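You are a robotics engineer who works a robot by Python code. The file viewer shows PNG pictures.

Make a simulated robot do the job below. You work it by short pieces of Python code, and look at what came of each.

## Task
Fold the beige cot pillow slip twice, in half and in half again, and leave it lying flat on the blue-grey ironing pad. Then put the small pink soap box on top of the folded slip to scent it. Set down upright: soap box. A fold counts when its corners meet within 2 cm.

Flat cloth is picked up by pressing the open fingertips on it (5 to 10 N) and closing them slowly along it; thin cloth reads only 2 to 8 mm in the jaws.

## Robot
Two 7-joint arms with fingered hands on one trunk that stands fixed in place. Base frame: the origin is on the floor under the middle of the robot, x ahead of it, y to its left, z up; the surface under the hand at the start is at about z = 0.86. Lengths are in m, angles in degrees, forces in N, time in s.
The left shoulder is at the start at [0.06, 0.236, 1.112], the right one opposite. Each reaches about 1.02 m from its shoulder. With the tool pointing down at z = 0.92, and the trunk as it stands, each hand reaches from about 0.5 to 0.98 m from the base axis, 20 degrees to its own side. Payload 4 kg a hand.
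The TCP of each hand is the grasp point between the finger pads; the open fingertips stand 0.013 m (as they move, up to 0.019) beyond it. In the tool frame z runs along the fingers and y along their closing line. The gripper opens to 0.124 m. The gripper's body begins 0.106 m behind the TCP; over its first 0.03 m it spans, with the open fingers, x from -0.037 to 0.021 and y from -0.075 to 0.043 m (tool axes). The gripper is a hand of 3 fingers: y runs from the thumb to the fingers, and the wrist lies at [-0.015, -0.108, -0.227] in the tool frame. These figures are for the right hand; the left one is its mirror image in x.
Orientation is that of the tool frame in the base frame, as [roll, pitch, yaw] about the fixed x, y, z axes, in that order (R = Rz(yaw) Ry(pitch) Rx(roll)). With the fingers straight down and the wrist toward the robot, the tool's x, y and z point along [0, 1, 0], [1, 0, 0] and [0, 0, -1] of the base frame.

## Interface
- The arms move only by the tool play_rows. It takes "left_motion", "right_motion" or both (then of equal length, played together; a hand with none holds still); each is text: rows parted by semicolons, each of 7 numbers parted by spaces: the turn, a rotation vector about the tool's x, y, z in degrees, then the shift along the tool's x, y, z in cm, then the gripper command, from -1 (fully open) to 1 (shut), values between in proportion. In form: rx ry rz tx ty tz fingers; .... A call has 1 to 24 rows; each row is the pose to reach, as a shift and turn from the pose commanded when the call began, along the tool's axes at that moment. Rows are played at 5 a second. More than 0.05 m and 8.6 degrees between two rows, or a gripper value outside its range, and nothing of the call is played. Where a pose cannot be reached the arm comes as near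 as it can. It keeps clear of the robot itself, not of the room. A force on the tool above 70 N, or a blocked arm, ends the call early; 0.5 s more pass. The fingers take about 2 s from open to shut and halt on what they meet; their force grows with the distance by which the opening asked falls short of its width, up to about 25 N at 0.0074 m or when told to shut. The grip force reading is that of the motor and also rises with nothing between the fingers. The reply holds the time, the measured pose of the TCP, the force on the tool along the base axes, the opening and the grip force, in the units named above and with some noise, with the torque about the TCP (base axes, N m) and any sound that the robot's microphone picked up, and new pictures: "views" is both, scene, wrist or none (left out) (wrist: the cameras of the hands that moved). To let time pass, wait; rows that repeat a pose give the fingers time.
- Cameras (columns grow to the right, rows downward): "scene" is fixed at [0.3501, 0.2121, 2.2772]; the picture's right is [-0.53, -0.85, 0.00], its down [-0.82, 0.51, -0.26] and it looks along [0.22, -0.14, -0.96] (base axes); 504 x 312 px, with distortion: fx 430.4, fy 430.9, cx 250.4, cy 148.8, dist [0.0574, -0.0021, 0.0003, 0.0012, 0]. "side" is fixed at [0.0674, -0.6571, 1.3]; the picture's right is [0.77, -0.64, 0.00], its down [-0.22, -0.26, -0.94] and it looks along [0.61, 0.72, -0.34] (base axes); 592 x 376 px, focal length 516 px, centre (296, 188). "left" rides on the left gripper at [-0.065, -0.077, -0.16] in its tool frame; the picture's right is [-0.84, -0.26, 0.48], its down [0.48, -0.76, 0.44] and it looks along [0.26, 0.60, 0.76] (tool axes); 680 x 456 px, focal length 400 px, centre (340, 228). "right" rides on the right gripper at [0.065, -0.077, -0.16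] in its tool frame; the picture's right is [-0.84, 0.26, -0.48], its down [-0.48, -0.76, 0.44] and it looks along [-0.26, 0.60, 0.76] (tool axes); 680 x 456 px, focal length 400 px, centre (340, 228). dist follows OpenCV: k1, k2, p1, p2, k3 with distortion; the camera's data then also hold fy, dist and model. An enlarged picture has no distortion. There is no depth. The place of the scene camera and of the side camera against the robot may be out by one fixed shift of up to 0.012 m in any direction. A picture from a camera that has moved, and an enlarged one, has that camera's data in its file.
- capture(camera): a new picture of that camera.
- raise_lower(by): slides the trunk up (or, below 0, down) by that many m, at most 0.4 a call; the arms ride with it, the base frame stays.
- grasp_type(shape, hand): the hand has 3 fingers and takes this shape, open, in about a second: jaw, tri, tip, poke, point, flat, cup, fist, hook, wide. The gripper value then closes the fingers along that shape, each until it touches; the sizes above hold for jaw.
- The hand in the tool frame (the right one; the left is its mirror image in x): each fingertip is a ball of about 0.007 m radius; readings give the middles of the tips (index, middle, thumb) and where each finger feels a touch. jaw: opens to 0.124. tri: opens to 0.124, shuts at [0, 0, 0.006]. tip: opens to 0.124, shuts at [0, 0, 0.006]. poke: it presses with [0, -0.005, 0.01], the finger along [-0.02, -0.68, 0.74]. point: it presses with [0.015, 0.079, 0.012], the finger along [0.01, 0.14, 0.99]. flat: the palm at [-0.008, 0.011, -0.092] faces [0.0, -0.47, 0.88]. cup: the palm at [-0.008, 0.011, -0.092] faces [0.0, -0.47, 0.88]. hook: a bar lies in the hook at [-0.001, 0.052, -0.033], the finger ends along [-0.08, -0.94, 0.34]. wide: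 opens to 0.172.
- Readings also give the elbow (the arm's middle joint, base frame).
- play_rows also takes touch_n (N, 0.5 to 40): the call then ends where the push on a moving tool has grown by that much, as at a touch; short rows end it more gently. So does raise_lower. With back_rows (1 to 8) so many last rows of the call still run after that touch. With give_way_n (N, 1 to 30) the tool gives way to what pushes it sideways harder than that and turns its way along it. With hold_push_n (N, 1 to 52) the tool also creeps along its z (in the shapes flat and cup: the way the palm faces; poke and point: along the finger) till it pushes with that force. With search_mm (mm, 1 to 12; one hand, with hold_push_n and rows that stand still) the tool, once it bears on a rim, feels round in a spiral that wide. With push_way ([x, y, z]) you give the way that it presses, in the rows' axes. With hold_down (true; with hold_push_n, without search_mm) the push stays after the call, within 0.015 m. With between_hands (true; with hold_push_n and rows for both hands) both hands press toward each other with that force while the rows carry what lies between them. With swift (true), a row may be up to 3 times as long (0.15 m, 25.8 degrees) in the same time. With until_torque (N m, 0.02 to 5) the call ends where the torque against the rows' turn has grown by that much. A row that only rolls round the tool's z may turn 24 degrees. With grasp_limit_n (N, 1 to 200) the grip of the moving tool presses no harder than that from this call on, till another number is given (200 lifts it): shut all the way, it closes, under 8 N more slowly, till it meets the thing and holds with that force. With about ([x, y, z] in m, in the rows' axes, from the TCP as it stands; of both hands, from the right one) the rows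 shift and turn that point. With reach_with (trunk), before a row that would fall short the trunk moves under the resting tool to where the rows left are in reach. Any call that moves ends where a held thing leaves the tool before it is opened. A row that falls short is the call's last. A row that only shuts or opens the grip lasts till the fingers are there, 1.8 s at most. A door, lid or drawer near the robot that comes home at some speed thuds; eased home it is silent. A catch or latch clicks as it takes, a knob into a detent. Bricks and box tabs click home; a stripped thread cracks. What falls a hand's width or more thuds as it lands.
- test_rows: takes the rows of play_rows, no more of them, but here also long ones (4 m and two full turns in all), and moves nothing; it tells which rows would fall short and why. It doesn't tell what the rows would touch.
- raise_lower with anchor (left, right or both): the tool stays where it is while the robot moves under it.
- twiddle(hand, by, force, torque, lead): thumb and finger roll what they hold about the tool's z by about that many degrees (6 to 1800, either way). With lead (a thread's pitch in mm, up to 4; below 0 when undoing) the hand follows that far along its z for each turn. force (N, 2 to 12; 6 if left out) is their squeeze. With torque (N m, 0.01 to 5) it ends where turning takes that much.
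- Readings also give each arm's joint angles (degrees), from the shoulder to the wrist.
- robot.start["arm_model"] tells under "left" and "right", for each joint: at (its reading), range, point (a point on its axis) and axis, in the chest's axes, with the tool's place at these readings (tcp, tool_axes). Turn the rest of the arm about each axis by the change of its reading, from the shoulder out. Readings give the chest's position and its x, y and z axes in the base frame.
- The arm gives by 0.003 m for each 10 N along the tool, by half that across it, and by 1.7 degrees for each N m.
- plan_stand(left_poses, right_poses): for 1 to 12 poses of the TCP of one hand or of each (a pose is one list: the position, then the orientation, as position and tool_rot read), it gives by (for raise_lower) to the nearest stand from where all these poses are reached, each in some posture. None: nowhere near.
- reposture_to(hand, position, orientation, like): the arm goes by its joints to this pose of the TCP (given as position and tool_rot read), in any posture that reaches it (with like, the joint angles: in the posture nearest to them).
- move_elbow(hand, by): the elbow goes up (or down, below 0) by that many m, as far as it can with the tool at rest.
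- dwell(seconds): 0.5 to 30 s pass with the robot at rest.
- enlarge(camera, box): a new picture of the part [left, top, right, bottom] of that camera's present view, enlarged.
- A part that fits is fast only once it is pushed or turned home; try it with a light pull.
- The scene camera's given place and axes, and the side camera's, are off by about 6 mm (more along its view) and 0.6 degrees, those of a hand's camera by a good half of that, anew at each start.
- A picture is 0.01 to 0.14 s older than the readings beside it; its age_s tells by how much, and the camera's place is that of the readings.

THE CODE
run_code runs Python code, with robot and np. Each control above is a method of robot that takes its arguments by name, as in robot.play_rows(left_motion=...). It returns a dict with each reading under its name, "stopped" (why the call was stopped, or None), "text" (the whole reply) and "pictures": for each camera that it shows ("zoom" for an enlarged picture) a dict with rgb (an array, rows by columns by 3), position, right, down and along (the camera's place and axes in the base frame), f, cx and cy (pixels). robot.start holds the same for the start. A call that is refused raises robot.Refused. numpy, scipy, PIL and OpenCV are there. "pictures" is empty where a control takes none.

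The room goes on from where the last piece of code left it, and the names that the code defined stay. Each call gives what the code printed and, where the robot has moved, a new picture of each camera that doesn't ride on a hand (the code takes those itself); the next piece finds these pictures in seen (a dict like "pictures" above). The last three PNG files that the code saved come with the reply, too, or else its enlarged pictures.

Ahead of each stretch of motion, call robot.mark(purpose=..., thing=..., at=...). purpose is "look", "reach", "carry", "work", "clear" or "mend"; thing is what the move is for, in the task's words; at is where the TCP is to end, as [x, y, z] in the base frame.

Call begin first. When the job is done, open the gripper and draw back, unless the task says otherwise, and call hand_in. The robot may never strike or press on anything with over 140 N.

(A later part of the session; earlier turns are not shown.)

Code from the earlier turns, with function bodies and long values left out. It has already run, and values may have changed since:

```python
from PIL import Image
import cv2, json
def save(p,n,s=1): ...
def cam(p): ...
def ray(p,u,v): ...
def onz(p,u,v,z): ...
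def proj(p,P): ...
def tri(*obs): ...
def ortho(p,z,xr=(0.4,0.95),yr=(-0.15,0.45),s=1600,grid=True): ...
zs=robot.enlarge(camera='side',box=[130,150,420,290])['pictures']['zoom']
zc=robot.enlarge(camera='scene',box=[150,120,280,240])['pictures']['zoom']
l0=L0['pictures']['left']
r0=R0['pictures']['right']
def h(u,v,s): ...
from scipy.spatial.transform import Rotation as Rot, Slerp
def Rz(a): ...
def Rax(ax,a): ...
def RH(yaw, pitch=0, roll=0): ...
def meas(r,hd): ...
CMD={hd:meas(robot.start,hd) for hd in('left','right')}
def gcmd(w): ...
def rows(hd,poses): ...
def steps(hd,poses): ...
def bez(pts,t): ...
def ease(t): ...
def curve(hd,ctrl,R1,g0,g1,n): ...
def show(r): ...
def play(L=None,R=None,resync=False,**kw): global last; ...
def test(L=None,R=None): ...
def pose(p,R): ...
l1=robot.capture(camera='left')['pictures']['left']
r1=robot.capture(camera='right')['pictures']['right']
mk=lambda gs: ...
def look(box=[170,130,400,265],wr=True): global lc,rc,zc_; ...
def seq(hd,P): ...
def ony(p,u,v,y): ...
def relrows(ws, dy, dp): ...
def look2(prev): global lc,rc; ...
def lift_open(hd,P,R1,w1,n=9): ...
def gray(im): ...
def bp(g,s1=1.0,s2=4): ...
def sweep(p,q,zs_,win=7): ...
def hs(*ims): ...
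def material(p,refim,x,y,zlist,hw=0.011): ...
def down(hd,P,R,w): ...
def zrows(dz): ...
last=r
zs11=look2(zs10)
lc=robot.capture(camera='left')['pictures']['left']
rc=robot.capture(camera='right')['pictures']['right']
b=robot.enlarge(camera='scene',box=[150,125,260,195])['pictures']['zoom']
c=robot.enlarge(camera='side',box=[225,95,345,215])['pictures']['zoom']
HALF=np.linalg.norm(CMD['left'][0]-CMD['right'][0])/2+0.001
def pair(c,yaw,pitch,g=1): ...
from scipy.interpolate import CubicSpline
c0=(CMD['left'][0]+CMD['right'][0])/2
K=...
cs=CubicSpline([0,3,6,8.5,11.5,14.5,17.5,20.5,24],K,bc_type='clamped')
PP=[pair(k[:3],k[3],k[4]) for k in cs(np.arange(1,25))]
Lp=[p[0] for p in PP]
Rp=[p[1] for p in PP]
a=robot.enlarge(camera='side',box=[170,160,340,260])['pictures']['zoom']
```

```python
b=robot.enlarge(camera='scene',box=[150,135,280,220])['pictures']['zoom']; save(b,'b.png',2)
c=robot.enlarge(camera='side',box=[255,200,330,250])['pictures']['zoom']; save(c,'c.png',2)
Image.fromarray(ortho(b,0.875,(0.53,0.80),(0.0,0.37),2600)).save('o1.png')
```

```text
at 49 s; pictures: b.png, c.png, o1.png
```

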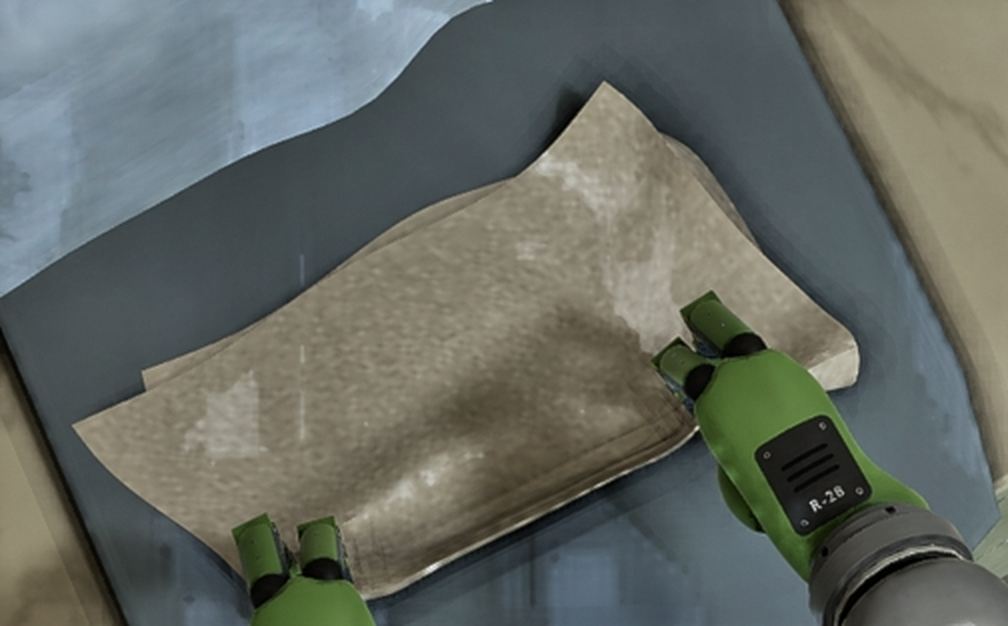

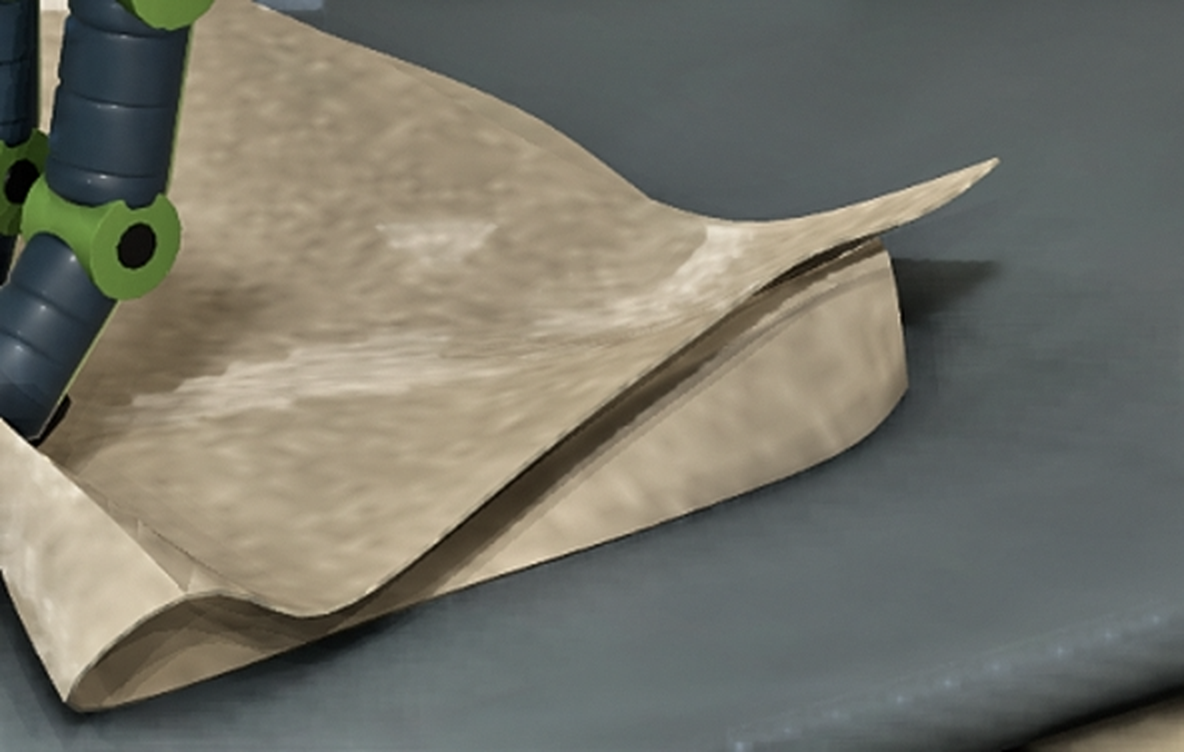

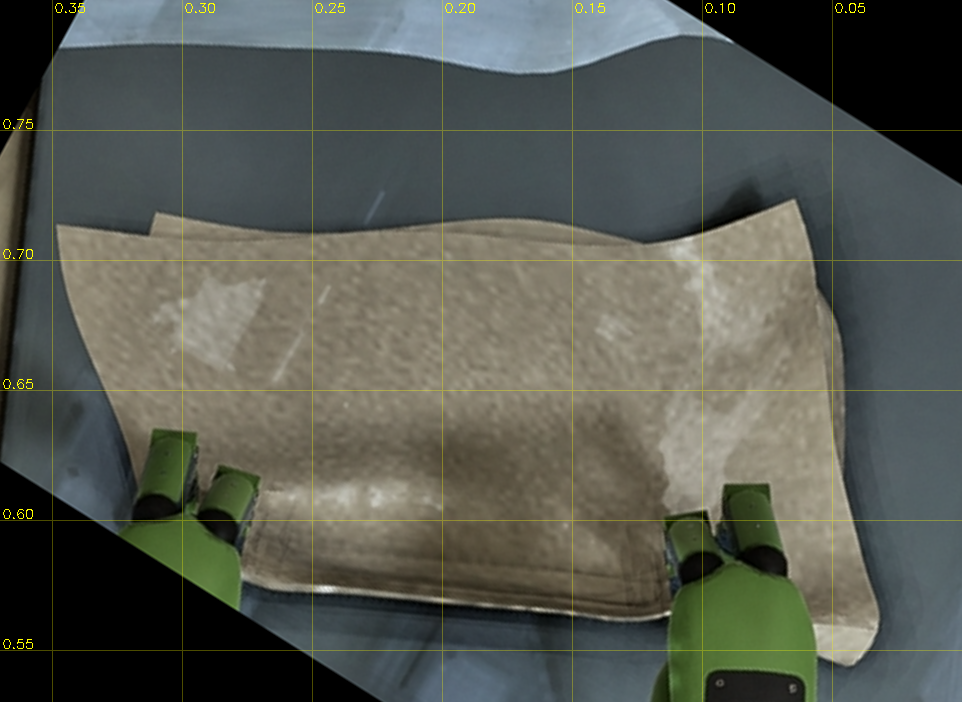

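```python
S2=1200
def feat(p,z,xr,yr): return bp(gray(ortho(p,z,xr,yr,S2,False)),1.3,5)
REFX,REFY=(0.5,0.96),(-0.01,0.36)
refs={'l0':feat(l0,0.873,REFX,REFY),'l1':feat(l1,0.873,REFX,REFY),'r1':feat(r1,0.873,REFX,REFY)}
def match(F,xr,yr,x,y,ref,angs,hw=22,flip=False):
    i,j=(xr[1]-x)*S2,(yr[1]-y)*S2; best=(-1,)
    for an in angs:
        M=cv2.getRotationMatrix2D((j,i),an,1); M[:,2]+=[hw-j,hw-i]
        A=cv2.warpAffine(F,M,(2*hw+1,2*hw+1))
        m=cv2.matchTemplate(ref,A,cv2.TM_CCOEFF_NORMED); m[~np.isfinite(m)]=0; k=np.unravel_index(m.argmax(),m.shape)
        if m.max()>best[0]: best=(round(float(m.max()),2),an,round(REFX[1]-(k[0]+hw)/S2,4),round(REFY[1]-(k[1]+hw)/S2,4))
    return best
xr,yr=(0.53,0.80),(0.0,0.37)
F=feat(b,0.877,xr,yr)
for x in(0.69,0.665,0.64):
    for y in(0.31,0.26,0.21,0.16):
        print(x,y,[(k,match(F,xr,yr,x,y,refs[k],range(-12,5,2))) for k in('l1','r1')])
```

```text
0.69 0.31 [('l1', (0.83, -6, np.float64(0.655), np.float64(0.3325))), ('r1', (1.0, -12, np.float64(0.925), np.float64(0.2642)))]
0.69 0.26 [('l1', (0.88, -12, np.float64(0.6258), np.float64(0.3308))), ('r1', (1.0, -12, np.float64(0.93), np.float64(0.2583)))]
0.69 0.21 [('l1', (0.94, -12, np.float64(0.865), np.float64(0.1692))), ('r1', (1.0, -12, np.float64(0.8875), np.float64(0.2967)))]
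0.69 0.16 [('l1', (0.95, -12, np.float64(0.92), np.float64(0.0167))), ('r1', (1.0, -12, np.float64(0.9325), np.float64(0.2567)))]
0.665 0.31 [('l1', (1.0, -8, np.float64(0.9167), np.float64(0.0142))), ('r1', (1.0, -12, np.float64(0.935), np.float64(0.2542)))]
0.665 0.26 [('l1', (0.94, -12, np.float64(0.6367), np.float64(0.3308))), ('r1', (1.0, -12, np.float64(0.9125), np.float64(0.2742)))]
0.665 0.21 [('l1', (0.91, -10, np.float64(0.84), np.float64(0.1742))), ('r1', (1.0, -12, np.float64(0.9417), np.float64(0.2492)))]
0.665 0.16 [('l1', (0.83, -8, np.float64(0.6425), np.float64(0.3308))), ('r1', (1.0, -12, np.float64(0.94), np.float64(0.25)))]
0.64 0.31 [('l1', (1.0, 0, np.float64(0.6108), np.float64(0.3208))), ('r1', (1.0, -12, np.float64(0.9033), np.float64(0.2817)))]
0.64 0.26 [('l1', (0.81, -12, np.float64(0.825), np.float64(0.2275))), ('r1', (1.0, -12, np.float64(0.9367), np.float64(0.2525)))]
0.64 0.21 [('l1', (1.0, -8, np.float64(0.9308), np.float64(0.0217))), ('r1', (1.0, -12, np.float64(0.94), np.float64(0.2508)))]
0.64 0.16 [('l1', (1.0, 0, np.float64(0.935), np.float64(0.0233))), ('r1', (1.0, -12, np.float64(0.9383), np.float64(0.2517)))]
at 49 s; pictures: none, as the robot has not moved
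```

```python
def match(F,xr,yr,x,y,ref,angs,guess,hw=22,sr=40):
    i,j=(xr[1]-x)*S2,(yr[1]-y)*S2; best=(-1,)
    gi,gj=int((REFX[1]-guess[0])*S2),int((REFY[1]-guess[1])*S2); a0,b0=max(0,gi-sr-hw),max(0,gj-sr-hw)
    sub=ref[a0:gi+sr+hw,b0:gj+sr+hw]
    for an in angs:
        M=cv2.getRotationMatrix2D((j,i),an,1); M[:,2]+=[hw-j,hw-i]
        A=cv2.warpAffine(F,M,(2*hw+1,2*hw+1))
        m=cv2.matchTemplate(sub+np.random.randn(*sub.shape).astype(np.float32)*0.05,A,cv2.TM_CCOEFF_NORMED); k=np.unravel_index(m.argmax(),m.shape)
        if m.max()>best[0]: best=(round(float(m.max()),2),an,round(float(REFX[1]-(a0+k[0]+hw)/S2),4),round(float(REFY[1]-(b0+k[1]+hw)/S2),4))
    return best
for x in(0.685,0.66,0.635):
    for y in(0.30,0.255,0.21,0.165):
        g=np.array([0.917,0.299])+Rz(-8)[:2,:2]@(np.array([x,y])-[0.713,0.348])
        print(x,y,g.round(3),[(k,match(F,xr,yr,x,y,refs[k],range(-14,3,2),g)) for k in('l0','l1')])
```

```text
0.685 0.3 [0.883 0.255] [('l0', (0.53, -12, 0.8783, 0.2575)), ('l1', (0.33, -10, 0.8767, 0.2583))]
0.685 0.255 [0.876 0.211] [('l0', (0.5, -10, 0.8692, 0.2133)), ('l1', (0.58, -10, 0.8683, 0.2142))]
0.685 0.21 [0.87  0.166] [('l0', (0.93, -10, 0.8608, 0.1692)), ('l1', (0.92, -12, 0.86, 0.17))]
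0.685 0.165 [0.864 0.122] [('l0', (0.92, -10, 0.8533, 0.125)), ('l1', (0.8, -10, 0.8517, 0.1258))]
0.66 0.3 [0.858 0.259] [('l0', (0.64, -12, 0.8542, 0.2625)), ('l1', (0.31, -6, 0.8342, 0.2617))]
0.66 0.255 [0.852 0.214] [('l0', (0.73, -12, 0.8442, 0.2175)), ('l1', (0.75, -12, 0.8433, 0.2192))]
0.66 0.21 [0.845 0.17 ] [('l0', (0.87, -10, 0.8358, 0.1733)), ('l1', (0.9, -10, 0.835, 0.175))]
0.66 0.165 [0.839 0.125] [('l0', (0.88, -10, 0.8283, 0.1292)), ('l1', (0.87, -10, 0.8275, 0.1308))]
0.635 0.3 [0.833 0.262] [('l0', (0.42, -12, 0.8283, 0.2675)), ('l1', (0.36, 2, 0.8633, 0.2692))]
0.635 0.255 [0.827 0.218] [('l0', (0.68, -10, 0.82, 0.2225)), ('l1', (0.72, -12, 0.8192, 0.2242))]
0.635 0.21 [0.821 0.173] [('l0', (0.58, -12, 0.8108, 0.1783)), ('l1', (0.58, -12, 0.81, 0.18))]
0.635 0.165 [0.814 0.129] [('l0', (0.75, -10, 0.8025, 0.1342)), ('l1', (0.79, -10, 0.8017, 0.1358))]
at 49 s; pictures: none, as the robot has not moved
```

```python
robot.mark(purpose='clear',thing='beige cot pillow slip',at=[0.63,0.31,0.975])
def rel(hd,end,R1,w1):
    p,R=CMD[hd]; s=1 if hd=='left' else -1
    p1=p+[-0.003,-0.001*s,-0.002]
    out=[(p1,R,gcmd(0.008)),(p1,R,gcmd(0.018)),(p1+[0,0,0.002],R,gcmd(0.028)),(p1+[0,0,0.004],R,gcmd(0.034)),(p1+[0,0,0.008],R,gcmd(0.034))]
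    sl=Slerp([0,1],Rot.from_matrix([R,R1])); n=8; q=out[-1][0]
    for i in range(1,n+1):
        t=ease(i/n); out.append((bez([q,q+[0,0,0.06],end],t),sl(t).as_matrix(),gcmd(w1)))
    return out
Lp=rel('left',[0.63,0.31,0.975],RH(-4,8),0.034); Rp=rel('right',[0.62,0.06,0.975],RH(-4,8),0.034)
test(Lp,Rp)
r=play(Lp,Rp)
def look3(sb=[170,165,340,255]):
    global a,b,lc,rc
    b=robot.enlarge(camera='scene',box=[150,130,280,220])['pictures']['zoom']
    Image.fromarray(ortho(b,0.876,(0.52,0.80),(-0.02,0.38),2400)).save('o1.png')
    a=robot.enlarge(camera='side',box=sb)['pictures']['zoom']; save(a,'a.png',2)
    lc=robot.capture(camera='left')['pictures']['left']; rc=robot.capture(camera='right')['pictures']['right']
    Image.fromarray(hs(lc['rgb'],rc['rgb'])).save('w.png')
look3()
```

```text
L steps [0.014 2.16 ]
R steps [0.014 2.16 ]
every row is in reach
left fingertips at the last pose, as now bent (base frame): [[0.637, 0.302, 0.971], [0.638, 0.32, 0.972], [0.624, 0.311, 0.967]]
right fingertips at the last pose, as now bent (base frame): [[0.628, 0.068, 0.971], [0.626, 0.052, 0.969], [0.612, 0.06, 0.966]]
t 52.9 stopped None
left position=[0.6295, 0.3086, 0.9746] tool_rot=[172.3, -0.2, 85.9] contact_force=[-0.4, 0.2, -0.5] torque=[0.0, -0.01, -0.02] width=0.0345 grasp_force=0.0 elbow=[0.2394, 0.3173, 1.4601] joint angles=[-19.7, 22.1, -33.0, 120.9, -35.3, -8.3, 18.6] fingertips=[[-0.0078, 0.0237, 0.0052], [0.0092, 0.0244, 0.0056], [-0.0001, -0.0251, 0.008]]
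right position=[0.6191, 0.0588, 0.975] tool_rot=[172.0, 0.1, 86.2] contact_force=[-0.6, -0.5, -0.2] torque=[-0.02, 0.01, 0.0] width=0.0336 grasp_force=0.1 elbow=[0.2355, -0.0842, 1.437] joint angles=[-58.8, 45.8, -30.4, 108.6, -79.4, 22.3, 110.4] fingertips=[[0.0084, 0.0239, 0.005], [-0.0087, 0.0232, 0.0054], [-0.0003, -0.0249, 0.0086]]
{"left joints allow a turn about the tool's z of": [0.0, -50.0], "right joints allow a turn about the tool's z of": [160.0, -360.0]}
at 53 s; pictures: scene, side, o1.png, a.png, w.png
```

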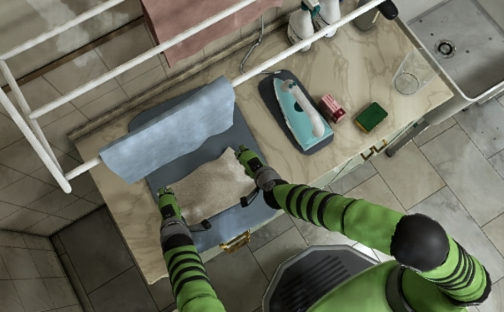

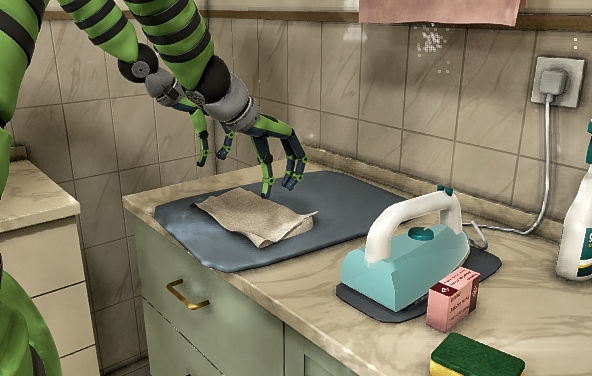

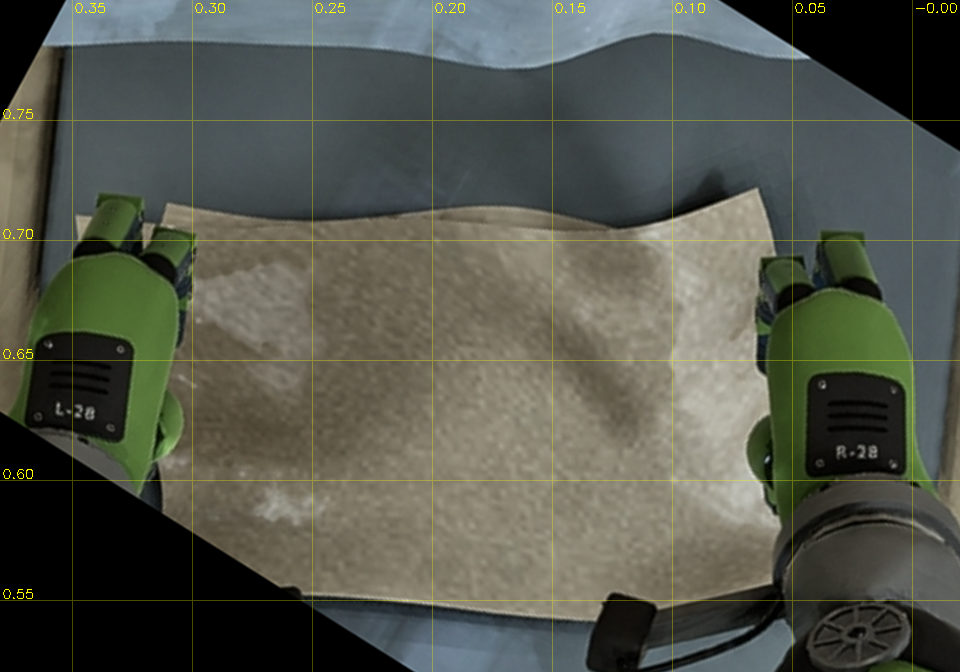

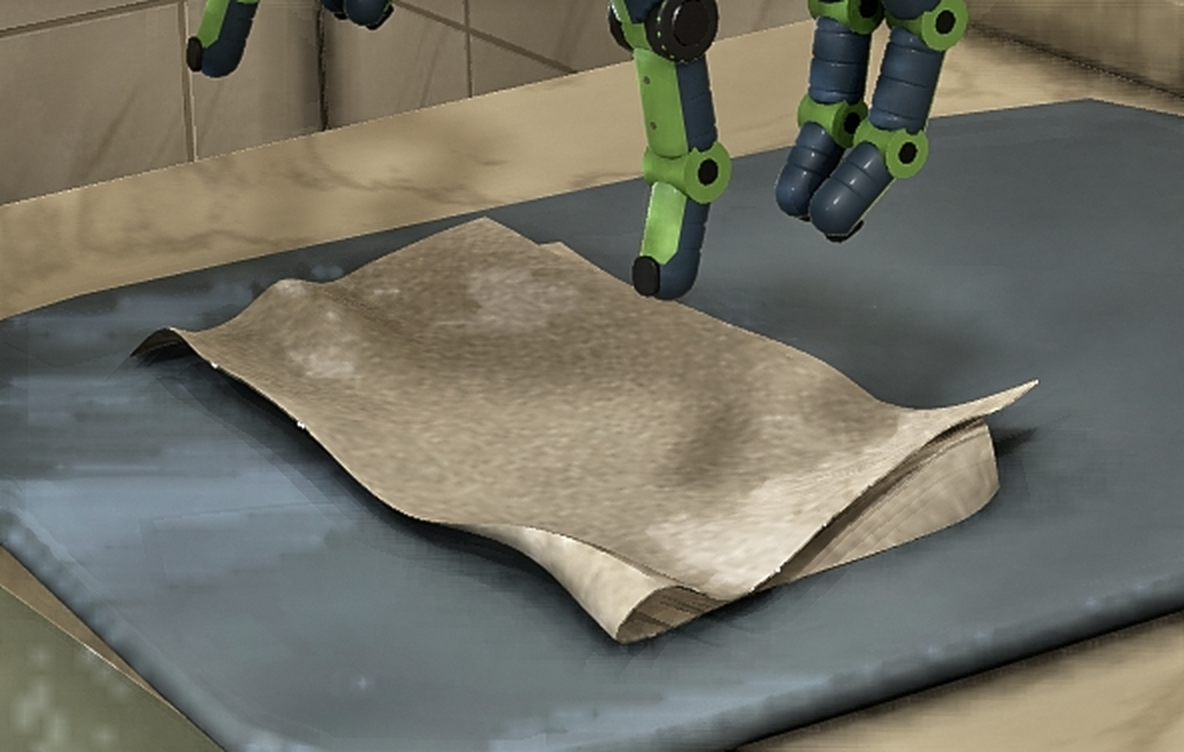

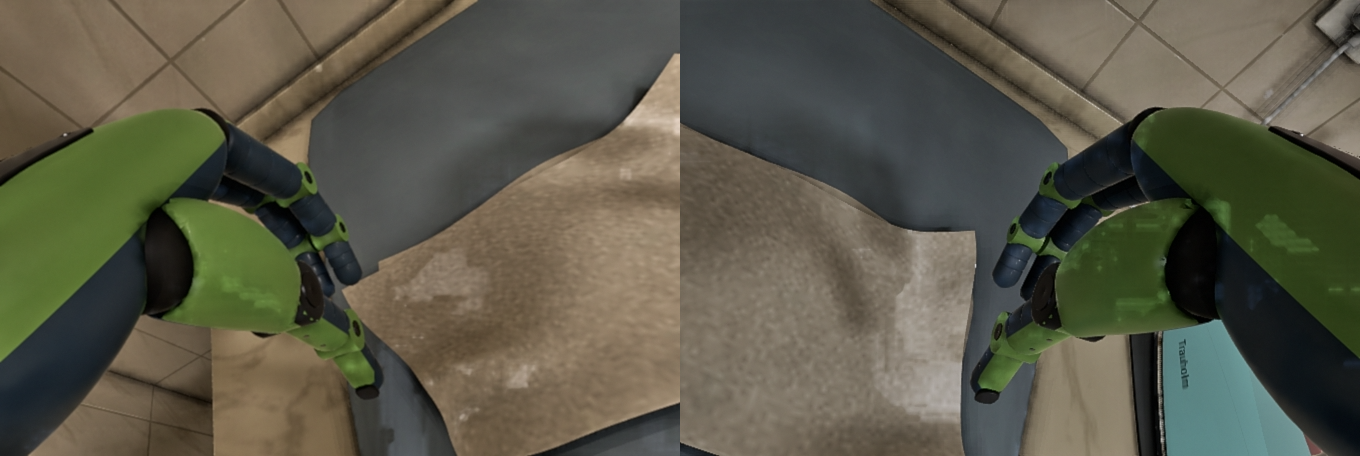

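```python
print('top L',tri((lc,343,288),(a,*h(485,217,2))))
print('bot L',tri((lc,378,260),(a,*h(560,242,2))))
print('top R',tri((rc,975-680,231),(a,*h(1038,380,2))), tri((rc,975-680,231),(lc,674,54)))
for nm,(u,v) in {'botR kink':(997,488),'edge':(965,515),'edge2':(850,562),'crease R':(622,642),'crease L':(131,356),'crease mid':(410,517)}.items():
    print(nm,onz(a,*h(u,v,2),0.874).round(3),onz(a,*h(u,v,2),0.885).round(3))
c=robot.enlarge(camera='side',box=[280,203,325,235])['pictures']['zoom']; save(c,'c.png',2)
d=robot.enlarge(camera='right',box=[150,170,370,420])['pictures']['zoom']; save(d,'d.png',1.5)
e=robot.enlarge(camera='left',box=[500,20,680,200])['pictures']['zoom']; save(e,'e.png',1.5)
```

```text
top L (array([0.7279252 , 0.34417946, 0.87458048]), [0.0002, 0.0002])
bot L (array([0.73454248, 0.30799765, 0.87378841]), [0.0002, 0.0002])
top R (array([0.73256593, 0.06415516, 0.89720845]), [0.0026, 0.0026]) (array([0.73823564, 0.06278834, 0.88932823]), [0.0015, 0.0015])
botR kink [0.711 0.055 0.874] [0.694 0.036 0.885]
edge [0.691 0.047 0.874] [0.675 0.028 0.885]
edge2 [0.646 0.043 0.874] [0.631 0.025 0.885]
crease R [0.568 0.044 0.874] [0.555 0.026 0.885]
crease L [0.569 0.309 0.874] [0.556 0.284 0.885]
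crease mid [0.569 0.148 0.874] [0.556 0.127 0.885]
at 53 s; pictures: c.png, d.png, e.png
```

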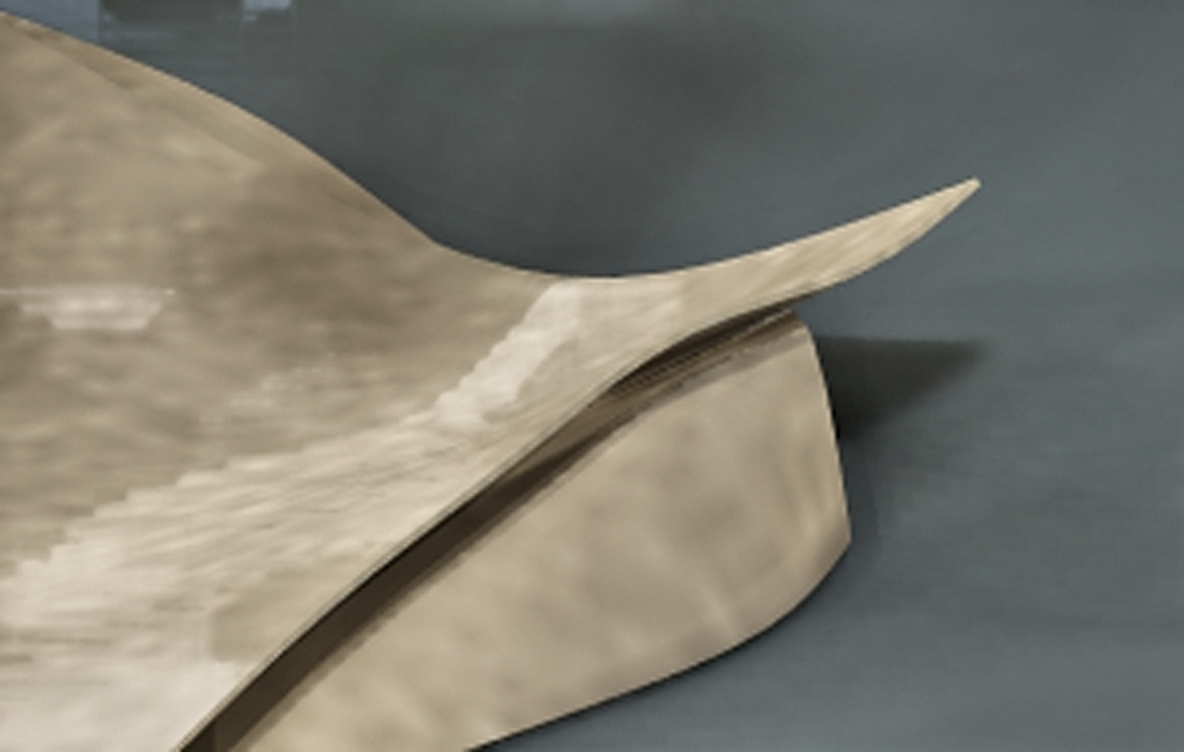

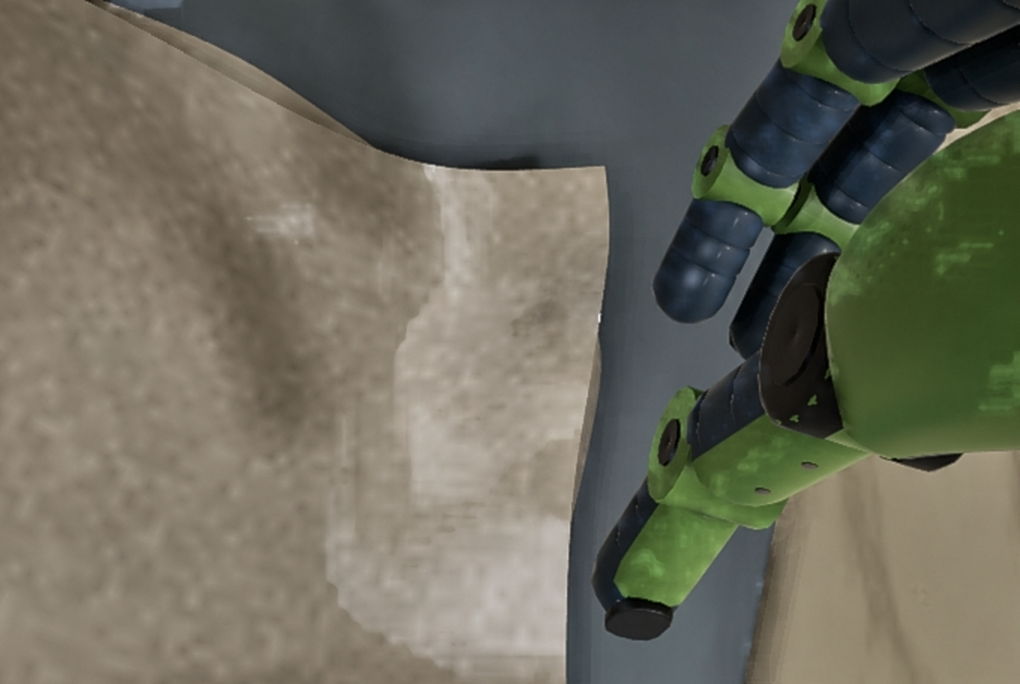

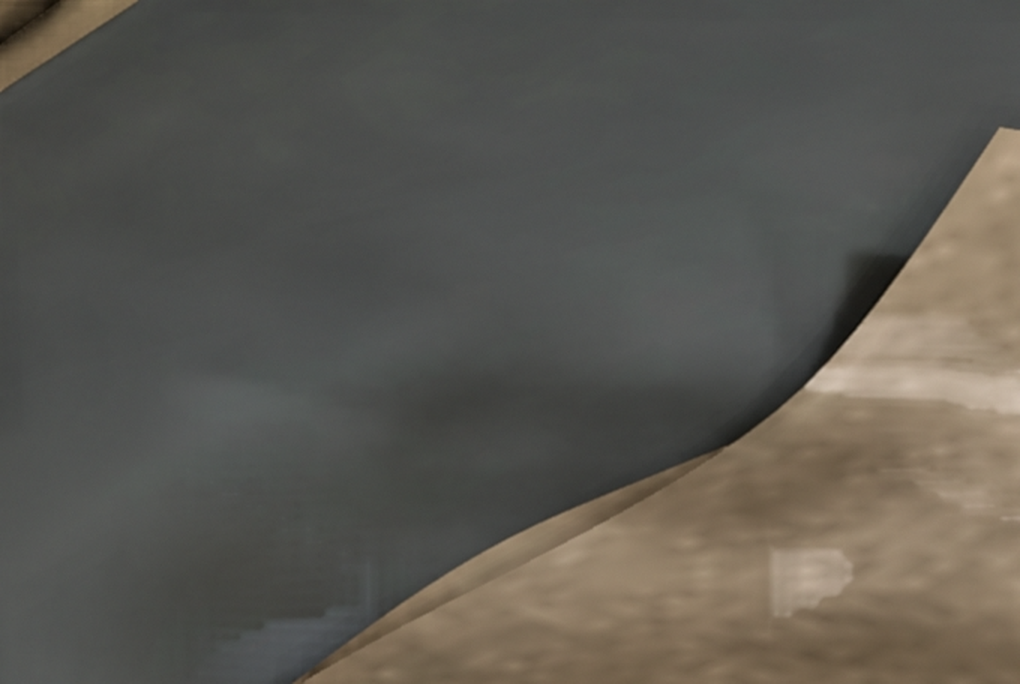

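```python
def tips(r,hd):
    P,R=meas(r,hd); return P+np.array(r[hd+'_fingertips'])@R.T
def overlay(p,pts,s,rad=0.007):
    im=np.array(Image.fromarray(p['rgb'].astype(np.uint8)).resize((int(p['rgb'].shape[1]*s),int(p['rgb'].shape[0]*s)),Image.LANCZOS))
    for P in pts:
        u,v=proj(p,P); d=(P-p['position'])@p['along']
        c_=(int(round((u+0.5)*s-0.5)),int(round((v+0.5)*s-0.5)))
        cv2.circle(im,c_,int(round(p['f']*rad/d*s)),(255,255,0),1); cv2.circle(im,c_,1,(255,0,0),-1)
    return im
zl=robot.enlarge(camera='left',box=[290,230,410,410])['pictures']['zoom']
zr=robot.enlarge(camera='right',box=[270,230,390,420])['pictures']['zoom']
Image.fromarray(hs(overlay(zl,tips(last,'left'),1.6)[:,250:850],overlay(zr,tips(last,'right'),1.6)[:,250:850])).save('w.png')
zt=robot.enlarge(camera='side',box=[190,140,310,205])['pictures']['zoom']
Image.fromarray(overlay(zt,[*tips(last,'left'),*tips(last,'right')],2)).save('a.png')
```

```text
at 53 s; pictures: w.png, a.png
```

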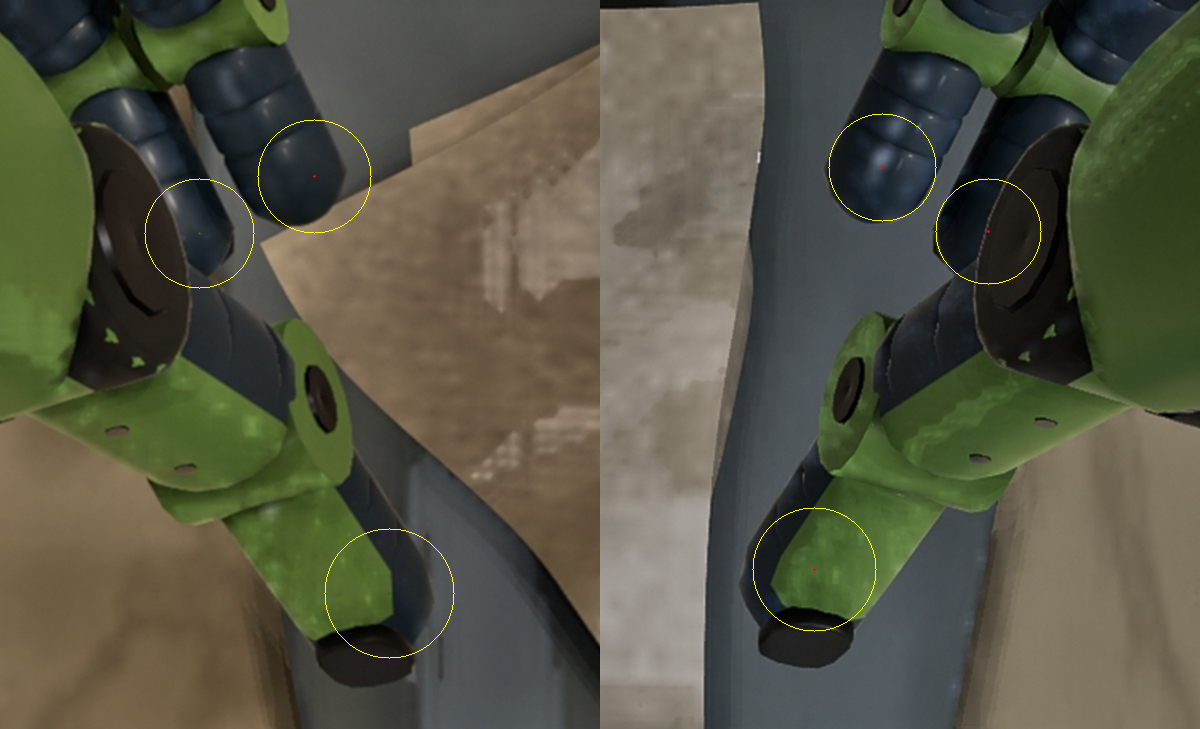

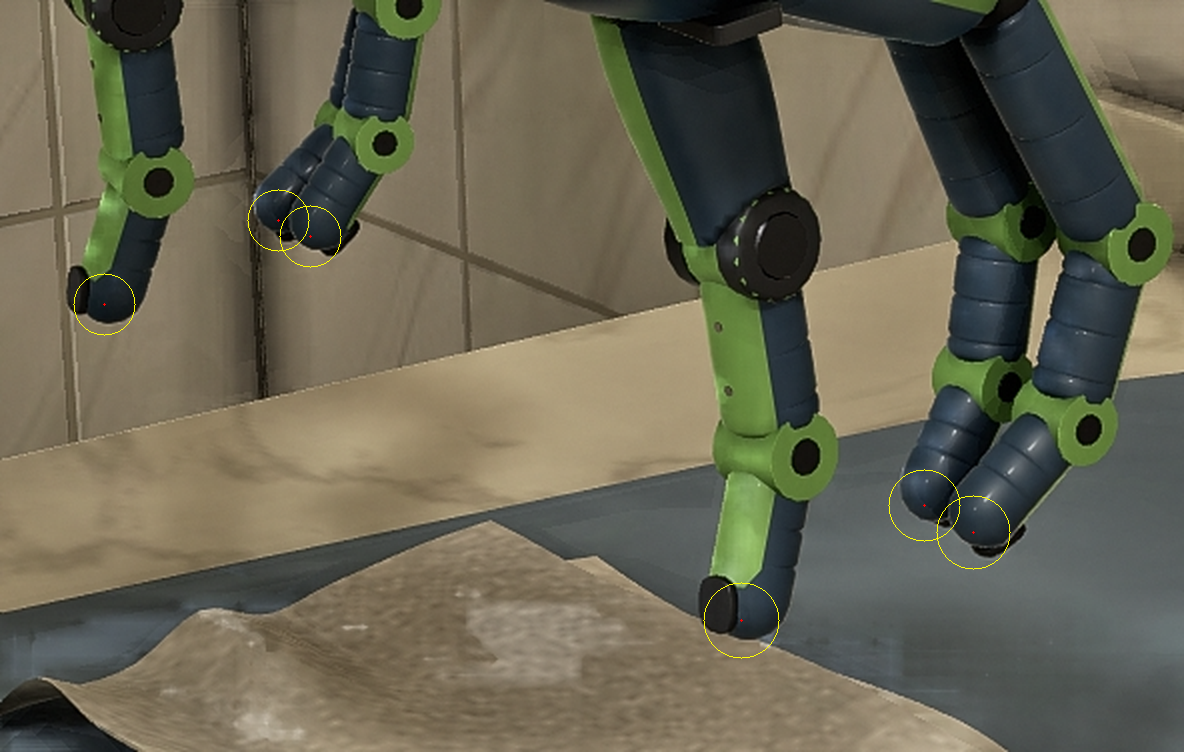

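```python
def fix(p,kind):
    q=dict(p); R_=np.array(p['right']); D=np.array(p['down']); A=np.array(p['along']); P=np.array(p['position'],float)
    if kind=='side': q['position']=P-0.0016*R_+0.0031*D
    if kind=='left':
        q['position']=P+0.0018*R_+0.0005*D; q['cx']=p['cx']-p['f']*0.005; q['cy']=p['cy']-p['f']*0.001
    if kind=='right':
        q['position']=P+0.0003*R_-0.0005*D
    if kind=='scene': q['position']=P+SC
    return q
lf,rf,af=fix(lc,'left'),fix(rc,'right'),fix(a,'side')
print('top L',tri((lf,343,288),(af,*h(485,217,2))),onz(lf,343,288,0.873).round(4),onz(af,*h(485,217,2),0.873).round(4))
print('bot L',tri((lf,378,260),(af,*h(560,242,2))),onz(lf,378,260,0.873).round(4),onz(af,*h(560,242,2),0.873).round(4))
print('top R',tri((rf,975-680,231),(af,*h(1038,380,2)),(lf,674,54)))
print('FR0',tri((fix(l0,'left'),*h(801,79,1.5)),(fix(r0,'right'),*h(160,223,1.5)),(fix(r1,'right'),*h(544,240,1.5)),(fix(zs,'side'),*h(1019,345,2))))
print('FL0',tri((fix(l0,'left'),*h(518,215,1.5)),(fix(zs,'side'),*h(733,197,2))))
print('NL0',tri((fix(l0,'left'),*h(603,540,1.5)),(fix(zs,'side'),*h(225,305,2))))
for z in(0.871,0.873):
  for nm,(u,v) in {'botR kink':(997,488),'edge':(965,515),'edge2':(850,562),'crease R':(622,642)}.items(): print(z,nm,onz(af,*h(u,v,2),z).round(4))
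  print('NR0',onz(fix(zs,'side'),*h(440,507,2),z).round(4),onz(zc,*h(765,409,2),z).round(4))
```

```text
top L (array([0.72494331, 0.34158292, 0.87317185]), [0.0006, 0.0006]) [0.7257 0.3416 0.873 ] [0.7243 0.3415 0.873 ]
bot L (array([0.73154015, 0.30555719, 0.87239213]), [0.0006, 0.0006]) [0.7318 0.3053 0.873 ] [0.7296 0.3036 0.873 ]
top R (array([0.73286451, 0.06484666, 0.89470597]), [0.0007, 0.001, 0.0008])
FR0 (array([0.86495342, 0.01716915, 0.87246597]), [0.0023, 0.0024, 0.0011, 0.0016])
FL0 (array([0.91107831, 0.29536881, 0.87324183]), [0.0, 0.0])
NL0 (array([0.57010511, 0.33031424, 0.8749396 ]), [0.0005, 0.0005])
0.871 botR kink [0.7091 0.0552 0.871 ]
0.871 edge [0.6894 0.047  0.871 ]
0.871 edge2 [0.6441 0.0439 0.871 ]
0.871 crease R [0.5662 0.0444 0.871 ]
NR0 [0.527  0.0571 0.871 ] [0.5084 0.0559 0.871 ]
0.873 botR kink [0.706  0.0519 0.873 ]
0.873 edge [0.6865 0.0437 0.873 ]
0.873 edge2 [0.6414 0.0406 0.873 ]
0.873 crease R [0.5639 0.0411 0.873 ]
NR0 [0.5248 0.0537 0.873 ] [0.5082 0.0561 0.873 ]
at 53 s; pictures: none, as the robot has not moved
```

```python
SC=np.array([0.0166,-0.002,0])
df=fix(d,'right')
edge=np.array([(607,168),(609,230),(600,320),(590,400),(578,480),(569,540),(567,650)],float)
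E=np.array([edge[i]+(edge[i+1]-edge[i])*t for i in range(len(edge)-1) for t in np.linspace(0,1,20)])
for uv in[(750,594),(780,570),(850,500),(930,437),(985,415)]:
    res=[tri((af,*h(*uv,2)),(df,*h(*e_,1.5))) for e_ in E]; k=int(np.argmin([x[1][0] for x in res])); print(uv,res[k][0].round(4),res[k][1])
THUMB=np.array([0,-0.0325,0.0073]); W5=gcmd(0.05)
def tcp_for(ball,R,tip=THUMB): return np.asarray(ball,float)-R@tip
RL=RH(-4,16); RR=RH(0,20,22)
Lp=curve('left',[tcp_for([0.70,0.3375,0.96],RL),tcp_for([0.719,0.3375,0.893],RL)],RL,gcmd(0.034),W5,9)
Rp=curve('right',[tcp_for([0.665,0.025,0.95],RR),tcp_for([0.672,0.038,0.898],RR)],RR,gcmd(0.034),W5,9)
test(Lp,Rp)
```

```text
(750, 594) [0.6079 0.0385 0.8759] [0.0029, 0.0029]
(780, 570) [0.6158 0.0394 0.8788] [0.0, 0.0]
(850, 500) [0.6477 0.0482 0.8873] [0.0, 0.0]
(930, 437) [0.6826 0.0547 0.8945] [0.0, 0.0]
(985, 415) [0.7063 0.0577 0.894 ] [0.0, 0.0]
L steps [0.021 1.108]
R steps [0.016 3.46 ]
every row is in reach
left fingertips at the last pose, as now bent (base frame): [[0.771, 0.326, 0.91], [0.772, 0.343, 0.91], [0.725, 0.338, 0.894]]
right fingertips at the last pose, as now bent (base frame): [[0.723, 0.039, 0.92], [0.723, 0.023, 0.914], [0.678, 0.038, 0.899]]
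at 53 s; pictures: scene, side
```

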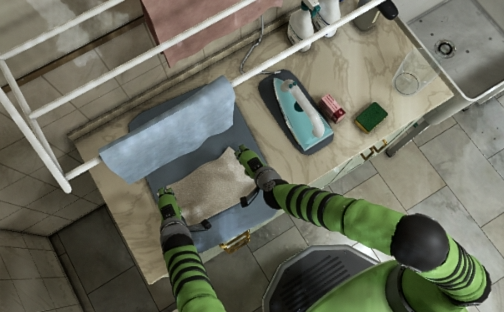

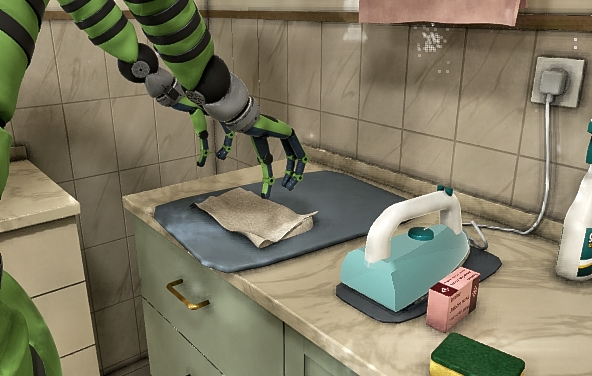

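```python
RR=RH(-8,20,20)
Rp=curve('right',[tcp_for([0.675,0.025,0.95],RR),tcp_for([0.684,0.038,0.905],RR)],RR,gcmd(0.034),W5,9)
robot.mark(purpose='mend',thing='beige cot pillow slip',at=list(map(float,tcp_for([0.719,0.3375,0.881],RL).round(3))))
r=play(Lp,Rp)
print(tips(r,'left').round(4),tips(r,'right').round(4))
e=np.array([0.719,0.3375])-tips(r,'left')[2][:2]; print('err',e)
p,R=CMD['left']; p=p+[*e,0]
r=play([(p-[0,0,dz],R,W5) for dz in(0.004,0.007,0.009,0.011,0.013,0.015,0.017)],None,touch_n=1.8)
print(tips(r,'left').round(4))
zl=robot.enlarge(camera='left',box=[310,330,440,456])['pictures']['zoom']; save(zl,'l.png',1.5)
a=robot.enlarge(camera='side',box=[205,170,275,215])['pictures']['zoom']; save(a,'a.png',2)
```

```text
t 55.5 stopped None
left position=[0.7473, 0.3351, 0.9067] tool_rot=[164.2, -0.2, 85.8] contact_force=[0.1, -0.1, -0.6] torque=[-0.01, 0.0, 0.02] width=0.0512 grasp_force=0.0 elbow=[0.344, 0.316, 1.3827] joint angles=[-7.4, 39.9, -27.2, 104.0, -37.0, -20.5, 22.3] fingertips=[[-0.0086, 0.0317, 0.0047], [0.0087, 0.0316, 0.0055], [0.001, -0.0338, 0.0076]]
right position=[0.7094, 0.0278, 0.921] tool_rot=[159.9, -19.8, 82.3] contact_force=[1.1, 1.0, 0.2] torque=[-0.01, -0.06, 0.03] width=0.0511 grasp_force=0.0 elbow=[0.3471, -0.1718, 1.3821] joint angles=[-29.0, 49.2, -7.9, 109.7, -141.6, 38.9, 170.5] fingertips=[[0.0084, 0.0322, 0.0049], [-0.0092, 0.0318, 0.0051], [-0.0006, -0.0333, 0.0078]]
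{"left joints allow a turn about the tool's z of": [330.0, -210.0], "right joints allow a turn about the tool's z of": [180.0, -20.0]}
[[0.7784 0.3242 0.9108]
 [0.7798 0.3414 0.91  ]
 [0.717  0.3384 0.8902]] [[0.7418 0.0292 0.9299]
 [0.7393 0.0129 0.9237]
 [0.6818 0.0374 0.9031]]
err [ 0.00199439 -0.00088517]
t 57.4 stopped stopped in row 7 (left hand): the force on the tool changed by as much as was asked; the commanded pose now lies on the row's line, as far along as the tool got
left position=[0.7487, 0.3358, 0.8962] tool_rot=[164.3, -0.2, 85.9] contact_force=[-0.6, 0.2, 0.8] torque=[-0.02, 0.04, -0.01] width=0.0484 grasp_force=0.1 elbow=[0.3479, 0.3137, 1.3749] joint angles=[-6.9, 41.4, -27.3, 103.6, -36.3, -21.5, 21.8] fingertips=[[-0.0086, 0.0317, 0.0047], [0.0087, 0.0316, 0.0055], [-0.0005, -0.0314, 0.0071]]
right position=[0.7093, 0.0278, 0.9207] tool_rot=[159.9, -19.8, 82.3] contact_force=[-0.8, -0.7, 0.1] torque=[0.04, 0.04, 0.0] width=0.0511 grasp_force=0.0 elbow=[0.3481, -0.1685, 1.3767] joint angles=[-29.0, 49.3, -8.0, 109.7, -141.6, 38.8, 170.5] fingertips=[[0.0084, 0.0322, 0.0049], [-0.0092, 0.0318, 0.0051], [-0.0006, -0.0333, 0.0078]]
{"left joints allow a turn about the tool's z of": [330.0, -210.0], 'stopped in row 7 (left hand)': "the force on the tool changed by as much as was asked; the commanded pose now lies on the row's line, as far along as the tool got"}
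[[0.7798 0.3249 0.9002]
 [0.7811 0.3422 0.8995]
 [0.7204 0.3374 0.8809]]
at 57 s; pictures: scene, side, l.png, a.png
```

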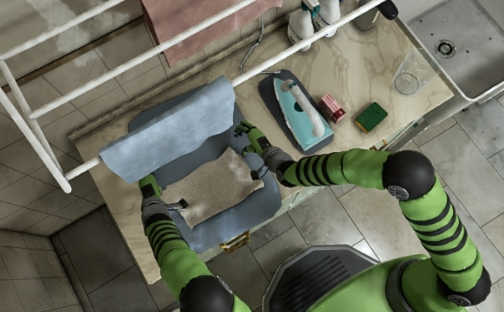

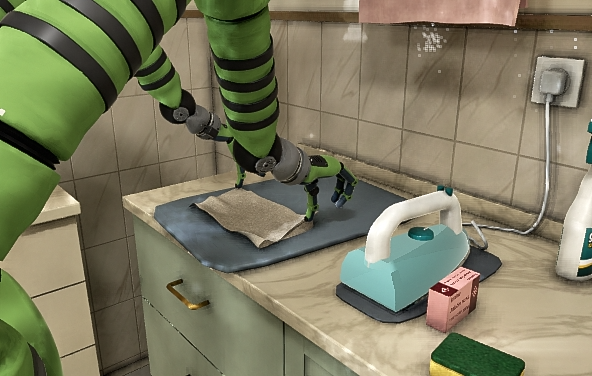

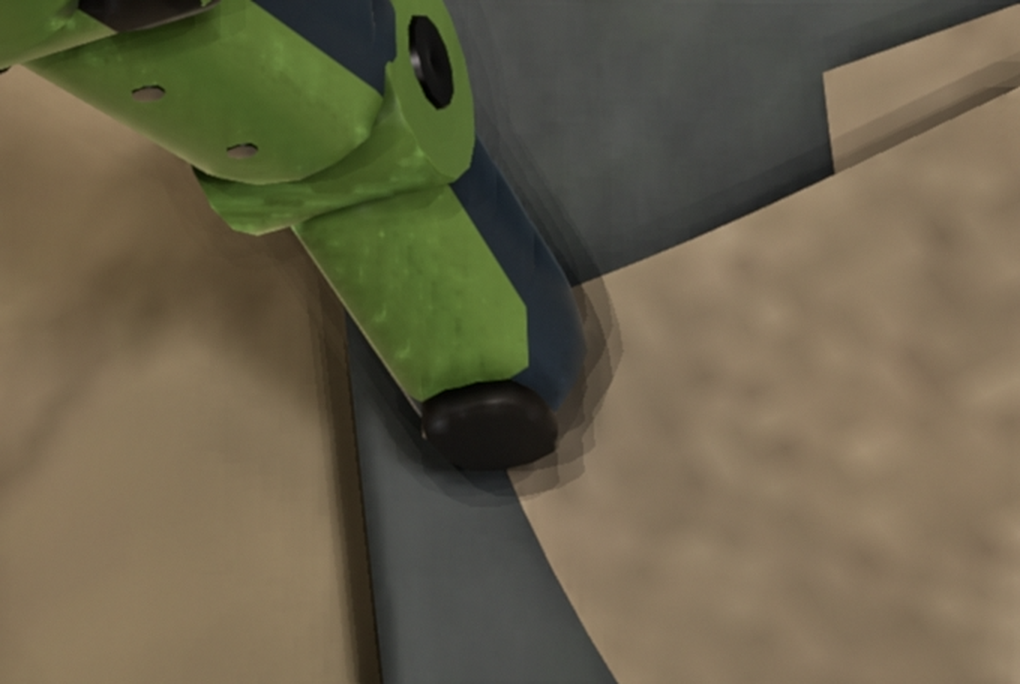

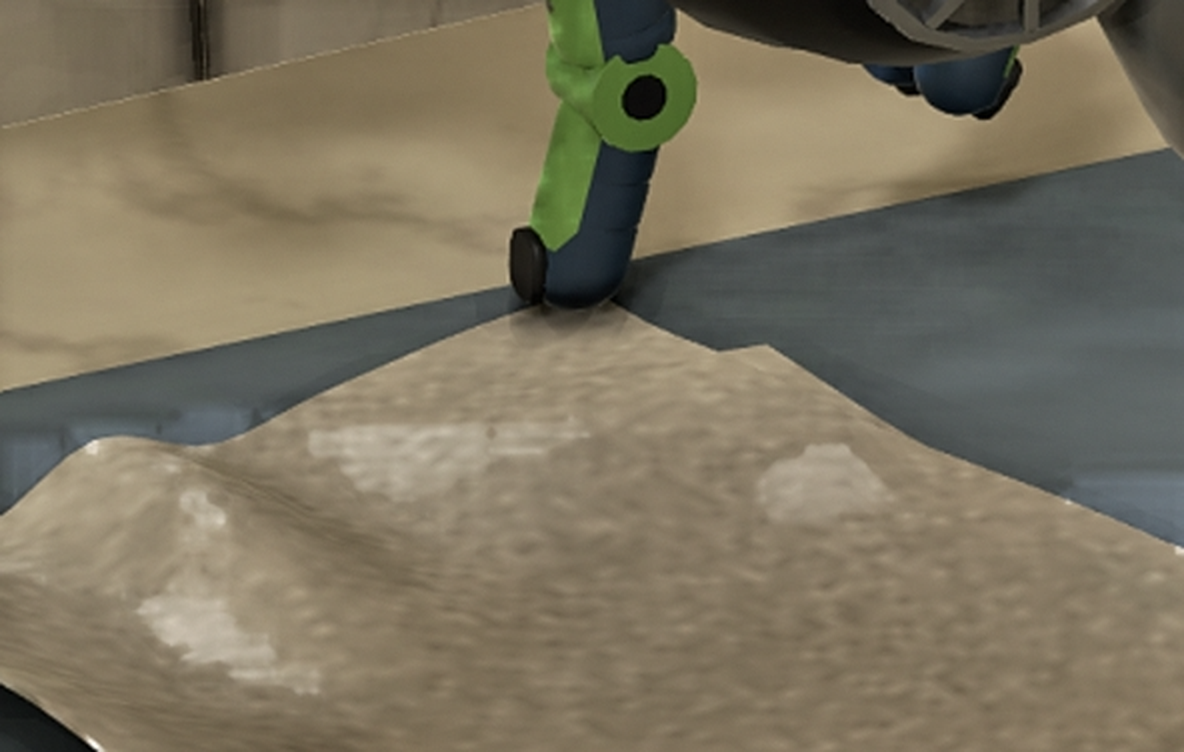

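```python
robot.mark(purpose='mend',thing='beige cot pillow slip',at=list(map(float,tcp_for([0.683,0.018,0.881],RR).round(3))))
p,R=CMD['right']; b0=tips(last,'right')[2]
path=[[0.685,0.043,0.897],[0.686,0.0475,0.890],[0.686,0.0485,0.886],[0.686,0.0485,0.883],[0.686,0.0485,0.880],[0.686,0.0485,0.877],[0.686,0.0485,0.875]]
r=play(None,[(p+np.array(q)-b0,R,W5) for q in path],touch_n=2.0)
print(tips(r,'right').round(4))
a=robot.enlarge(camera='side',box=[265,195,340,245])['pictures']['zoom']; save(a,'a.png',2)
zr=robot.enlarge(camera='right',box=[200,290,400,456])['pictures']['zoom']; save(zr,'r.png',1.5)
```

```text
t 59.5 stopped stopped in row 7 (right hand): the force on the tool changed by as much as was asked; the commanded pose now lies on the row's line, as far along as the tool got
left position=[0.7487, 0.3359, 0.8963] tool_rot=[164.3, -0.2, 85.9] contact_force=[-0.3, -0.9, 0.9] torque=[-0.01, -0.02, -0.01] width=0.0492 grasp_force=0.0 elbow=[0.3479, 0.3137, 1.3749] joint angles=[-7.0, 41.4, -27.3, 103.6, -36.3, -21.5, 21.8] fingertips=[[-0.0086, 0.0317, 0.0047], [0.0087, 0.0316, 0.0055], [0.0003, -0.0332, 0.007]]
right position=[0.7131, 0.0393, 0.8976] tool_rot=[160.0, -19.8, 82.3] contact_force=[-0.1, -0.1, 1.2] torque=[-0.04, 0.0, -0.01] width=0.048 grasp_force=0.2 elbow=[0.373, -0.1891, 1.3537] joint angles=[-22.1, 52.5, 0.6, 107.6, -141.1, 43.4, 165.2] fingertips=[[0.0084, 0.0322, 0.0049], [-0.0092, 0.0318, 0.0051], [0.0006, -0.0317, 0.007]]
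{"right joints allow a turn about the tool's z of": [170.0, -20.0], 'stopped in row 7 (right hand)': "the force on the tool changed by as much as was asked; the commanded pose now lies on the row's line, as far along as the tool got"}
[[0.7455 0.0407 0.9065]
 [0.743  0.0244 0.9002]
 [0.6868 0.0494 0.8814]]
at 60 s; pictures: scene, side, a.png, r.png
```

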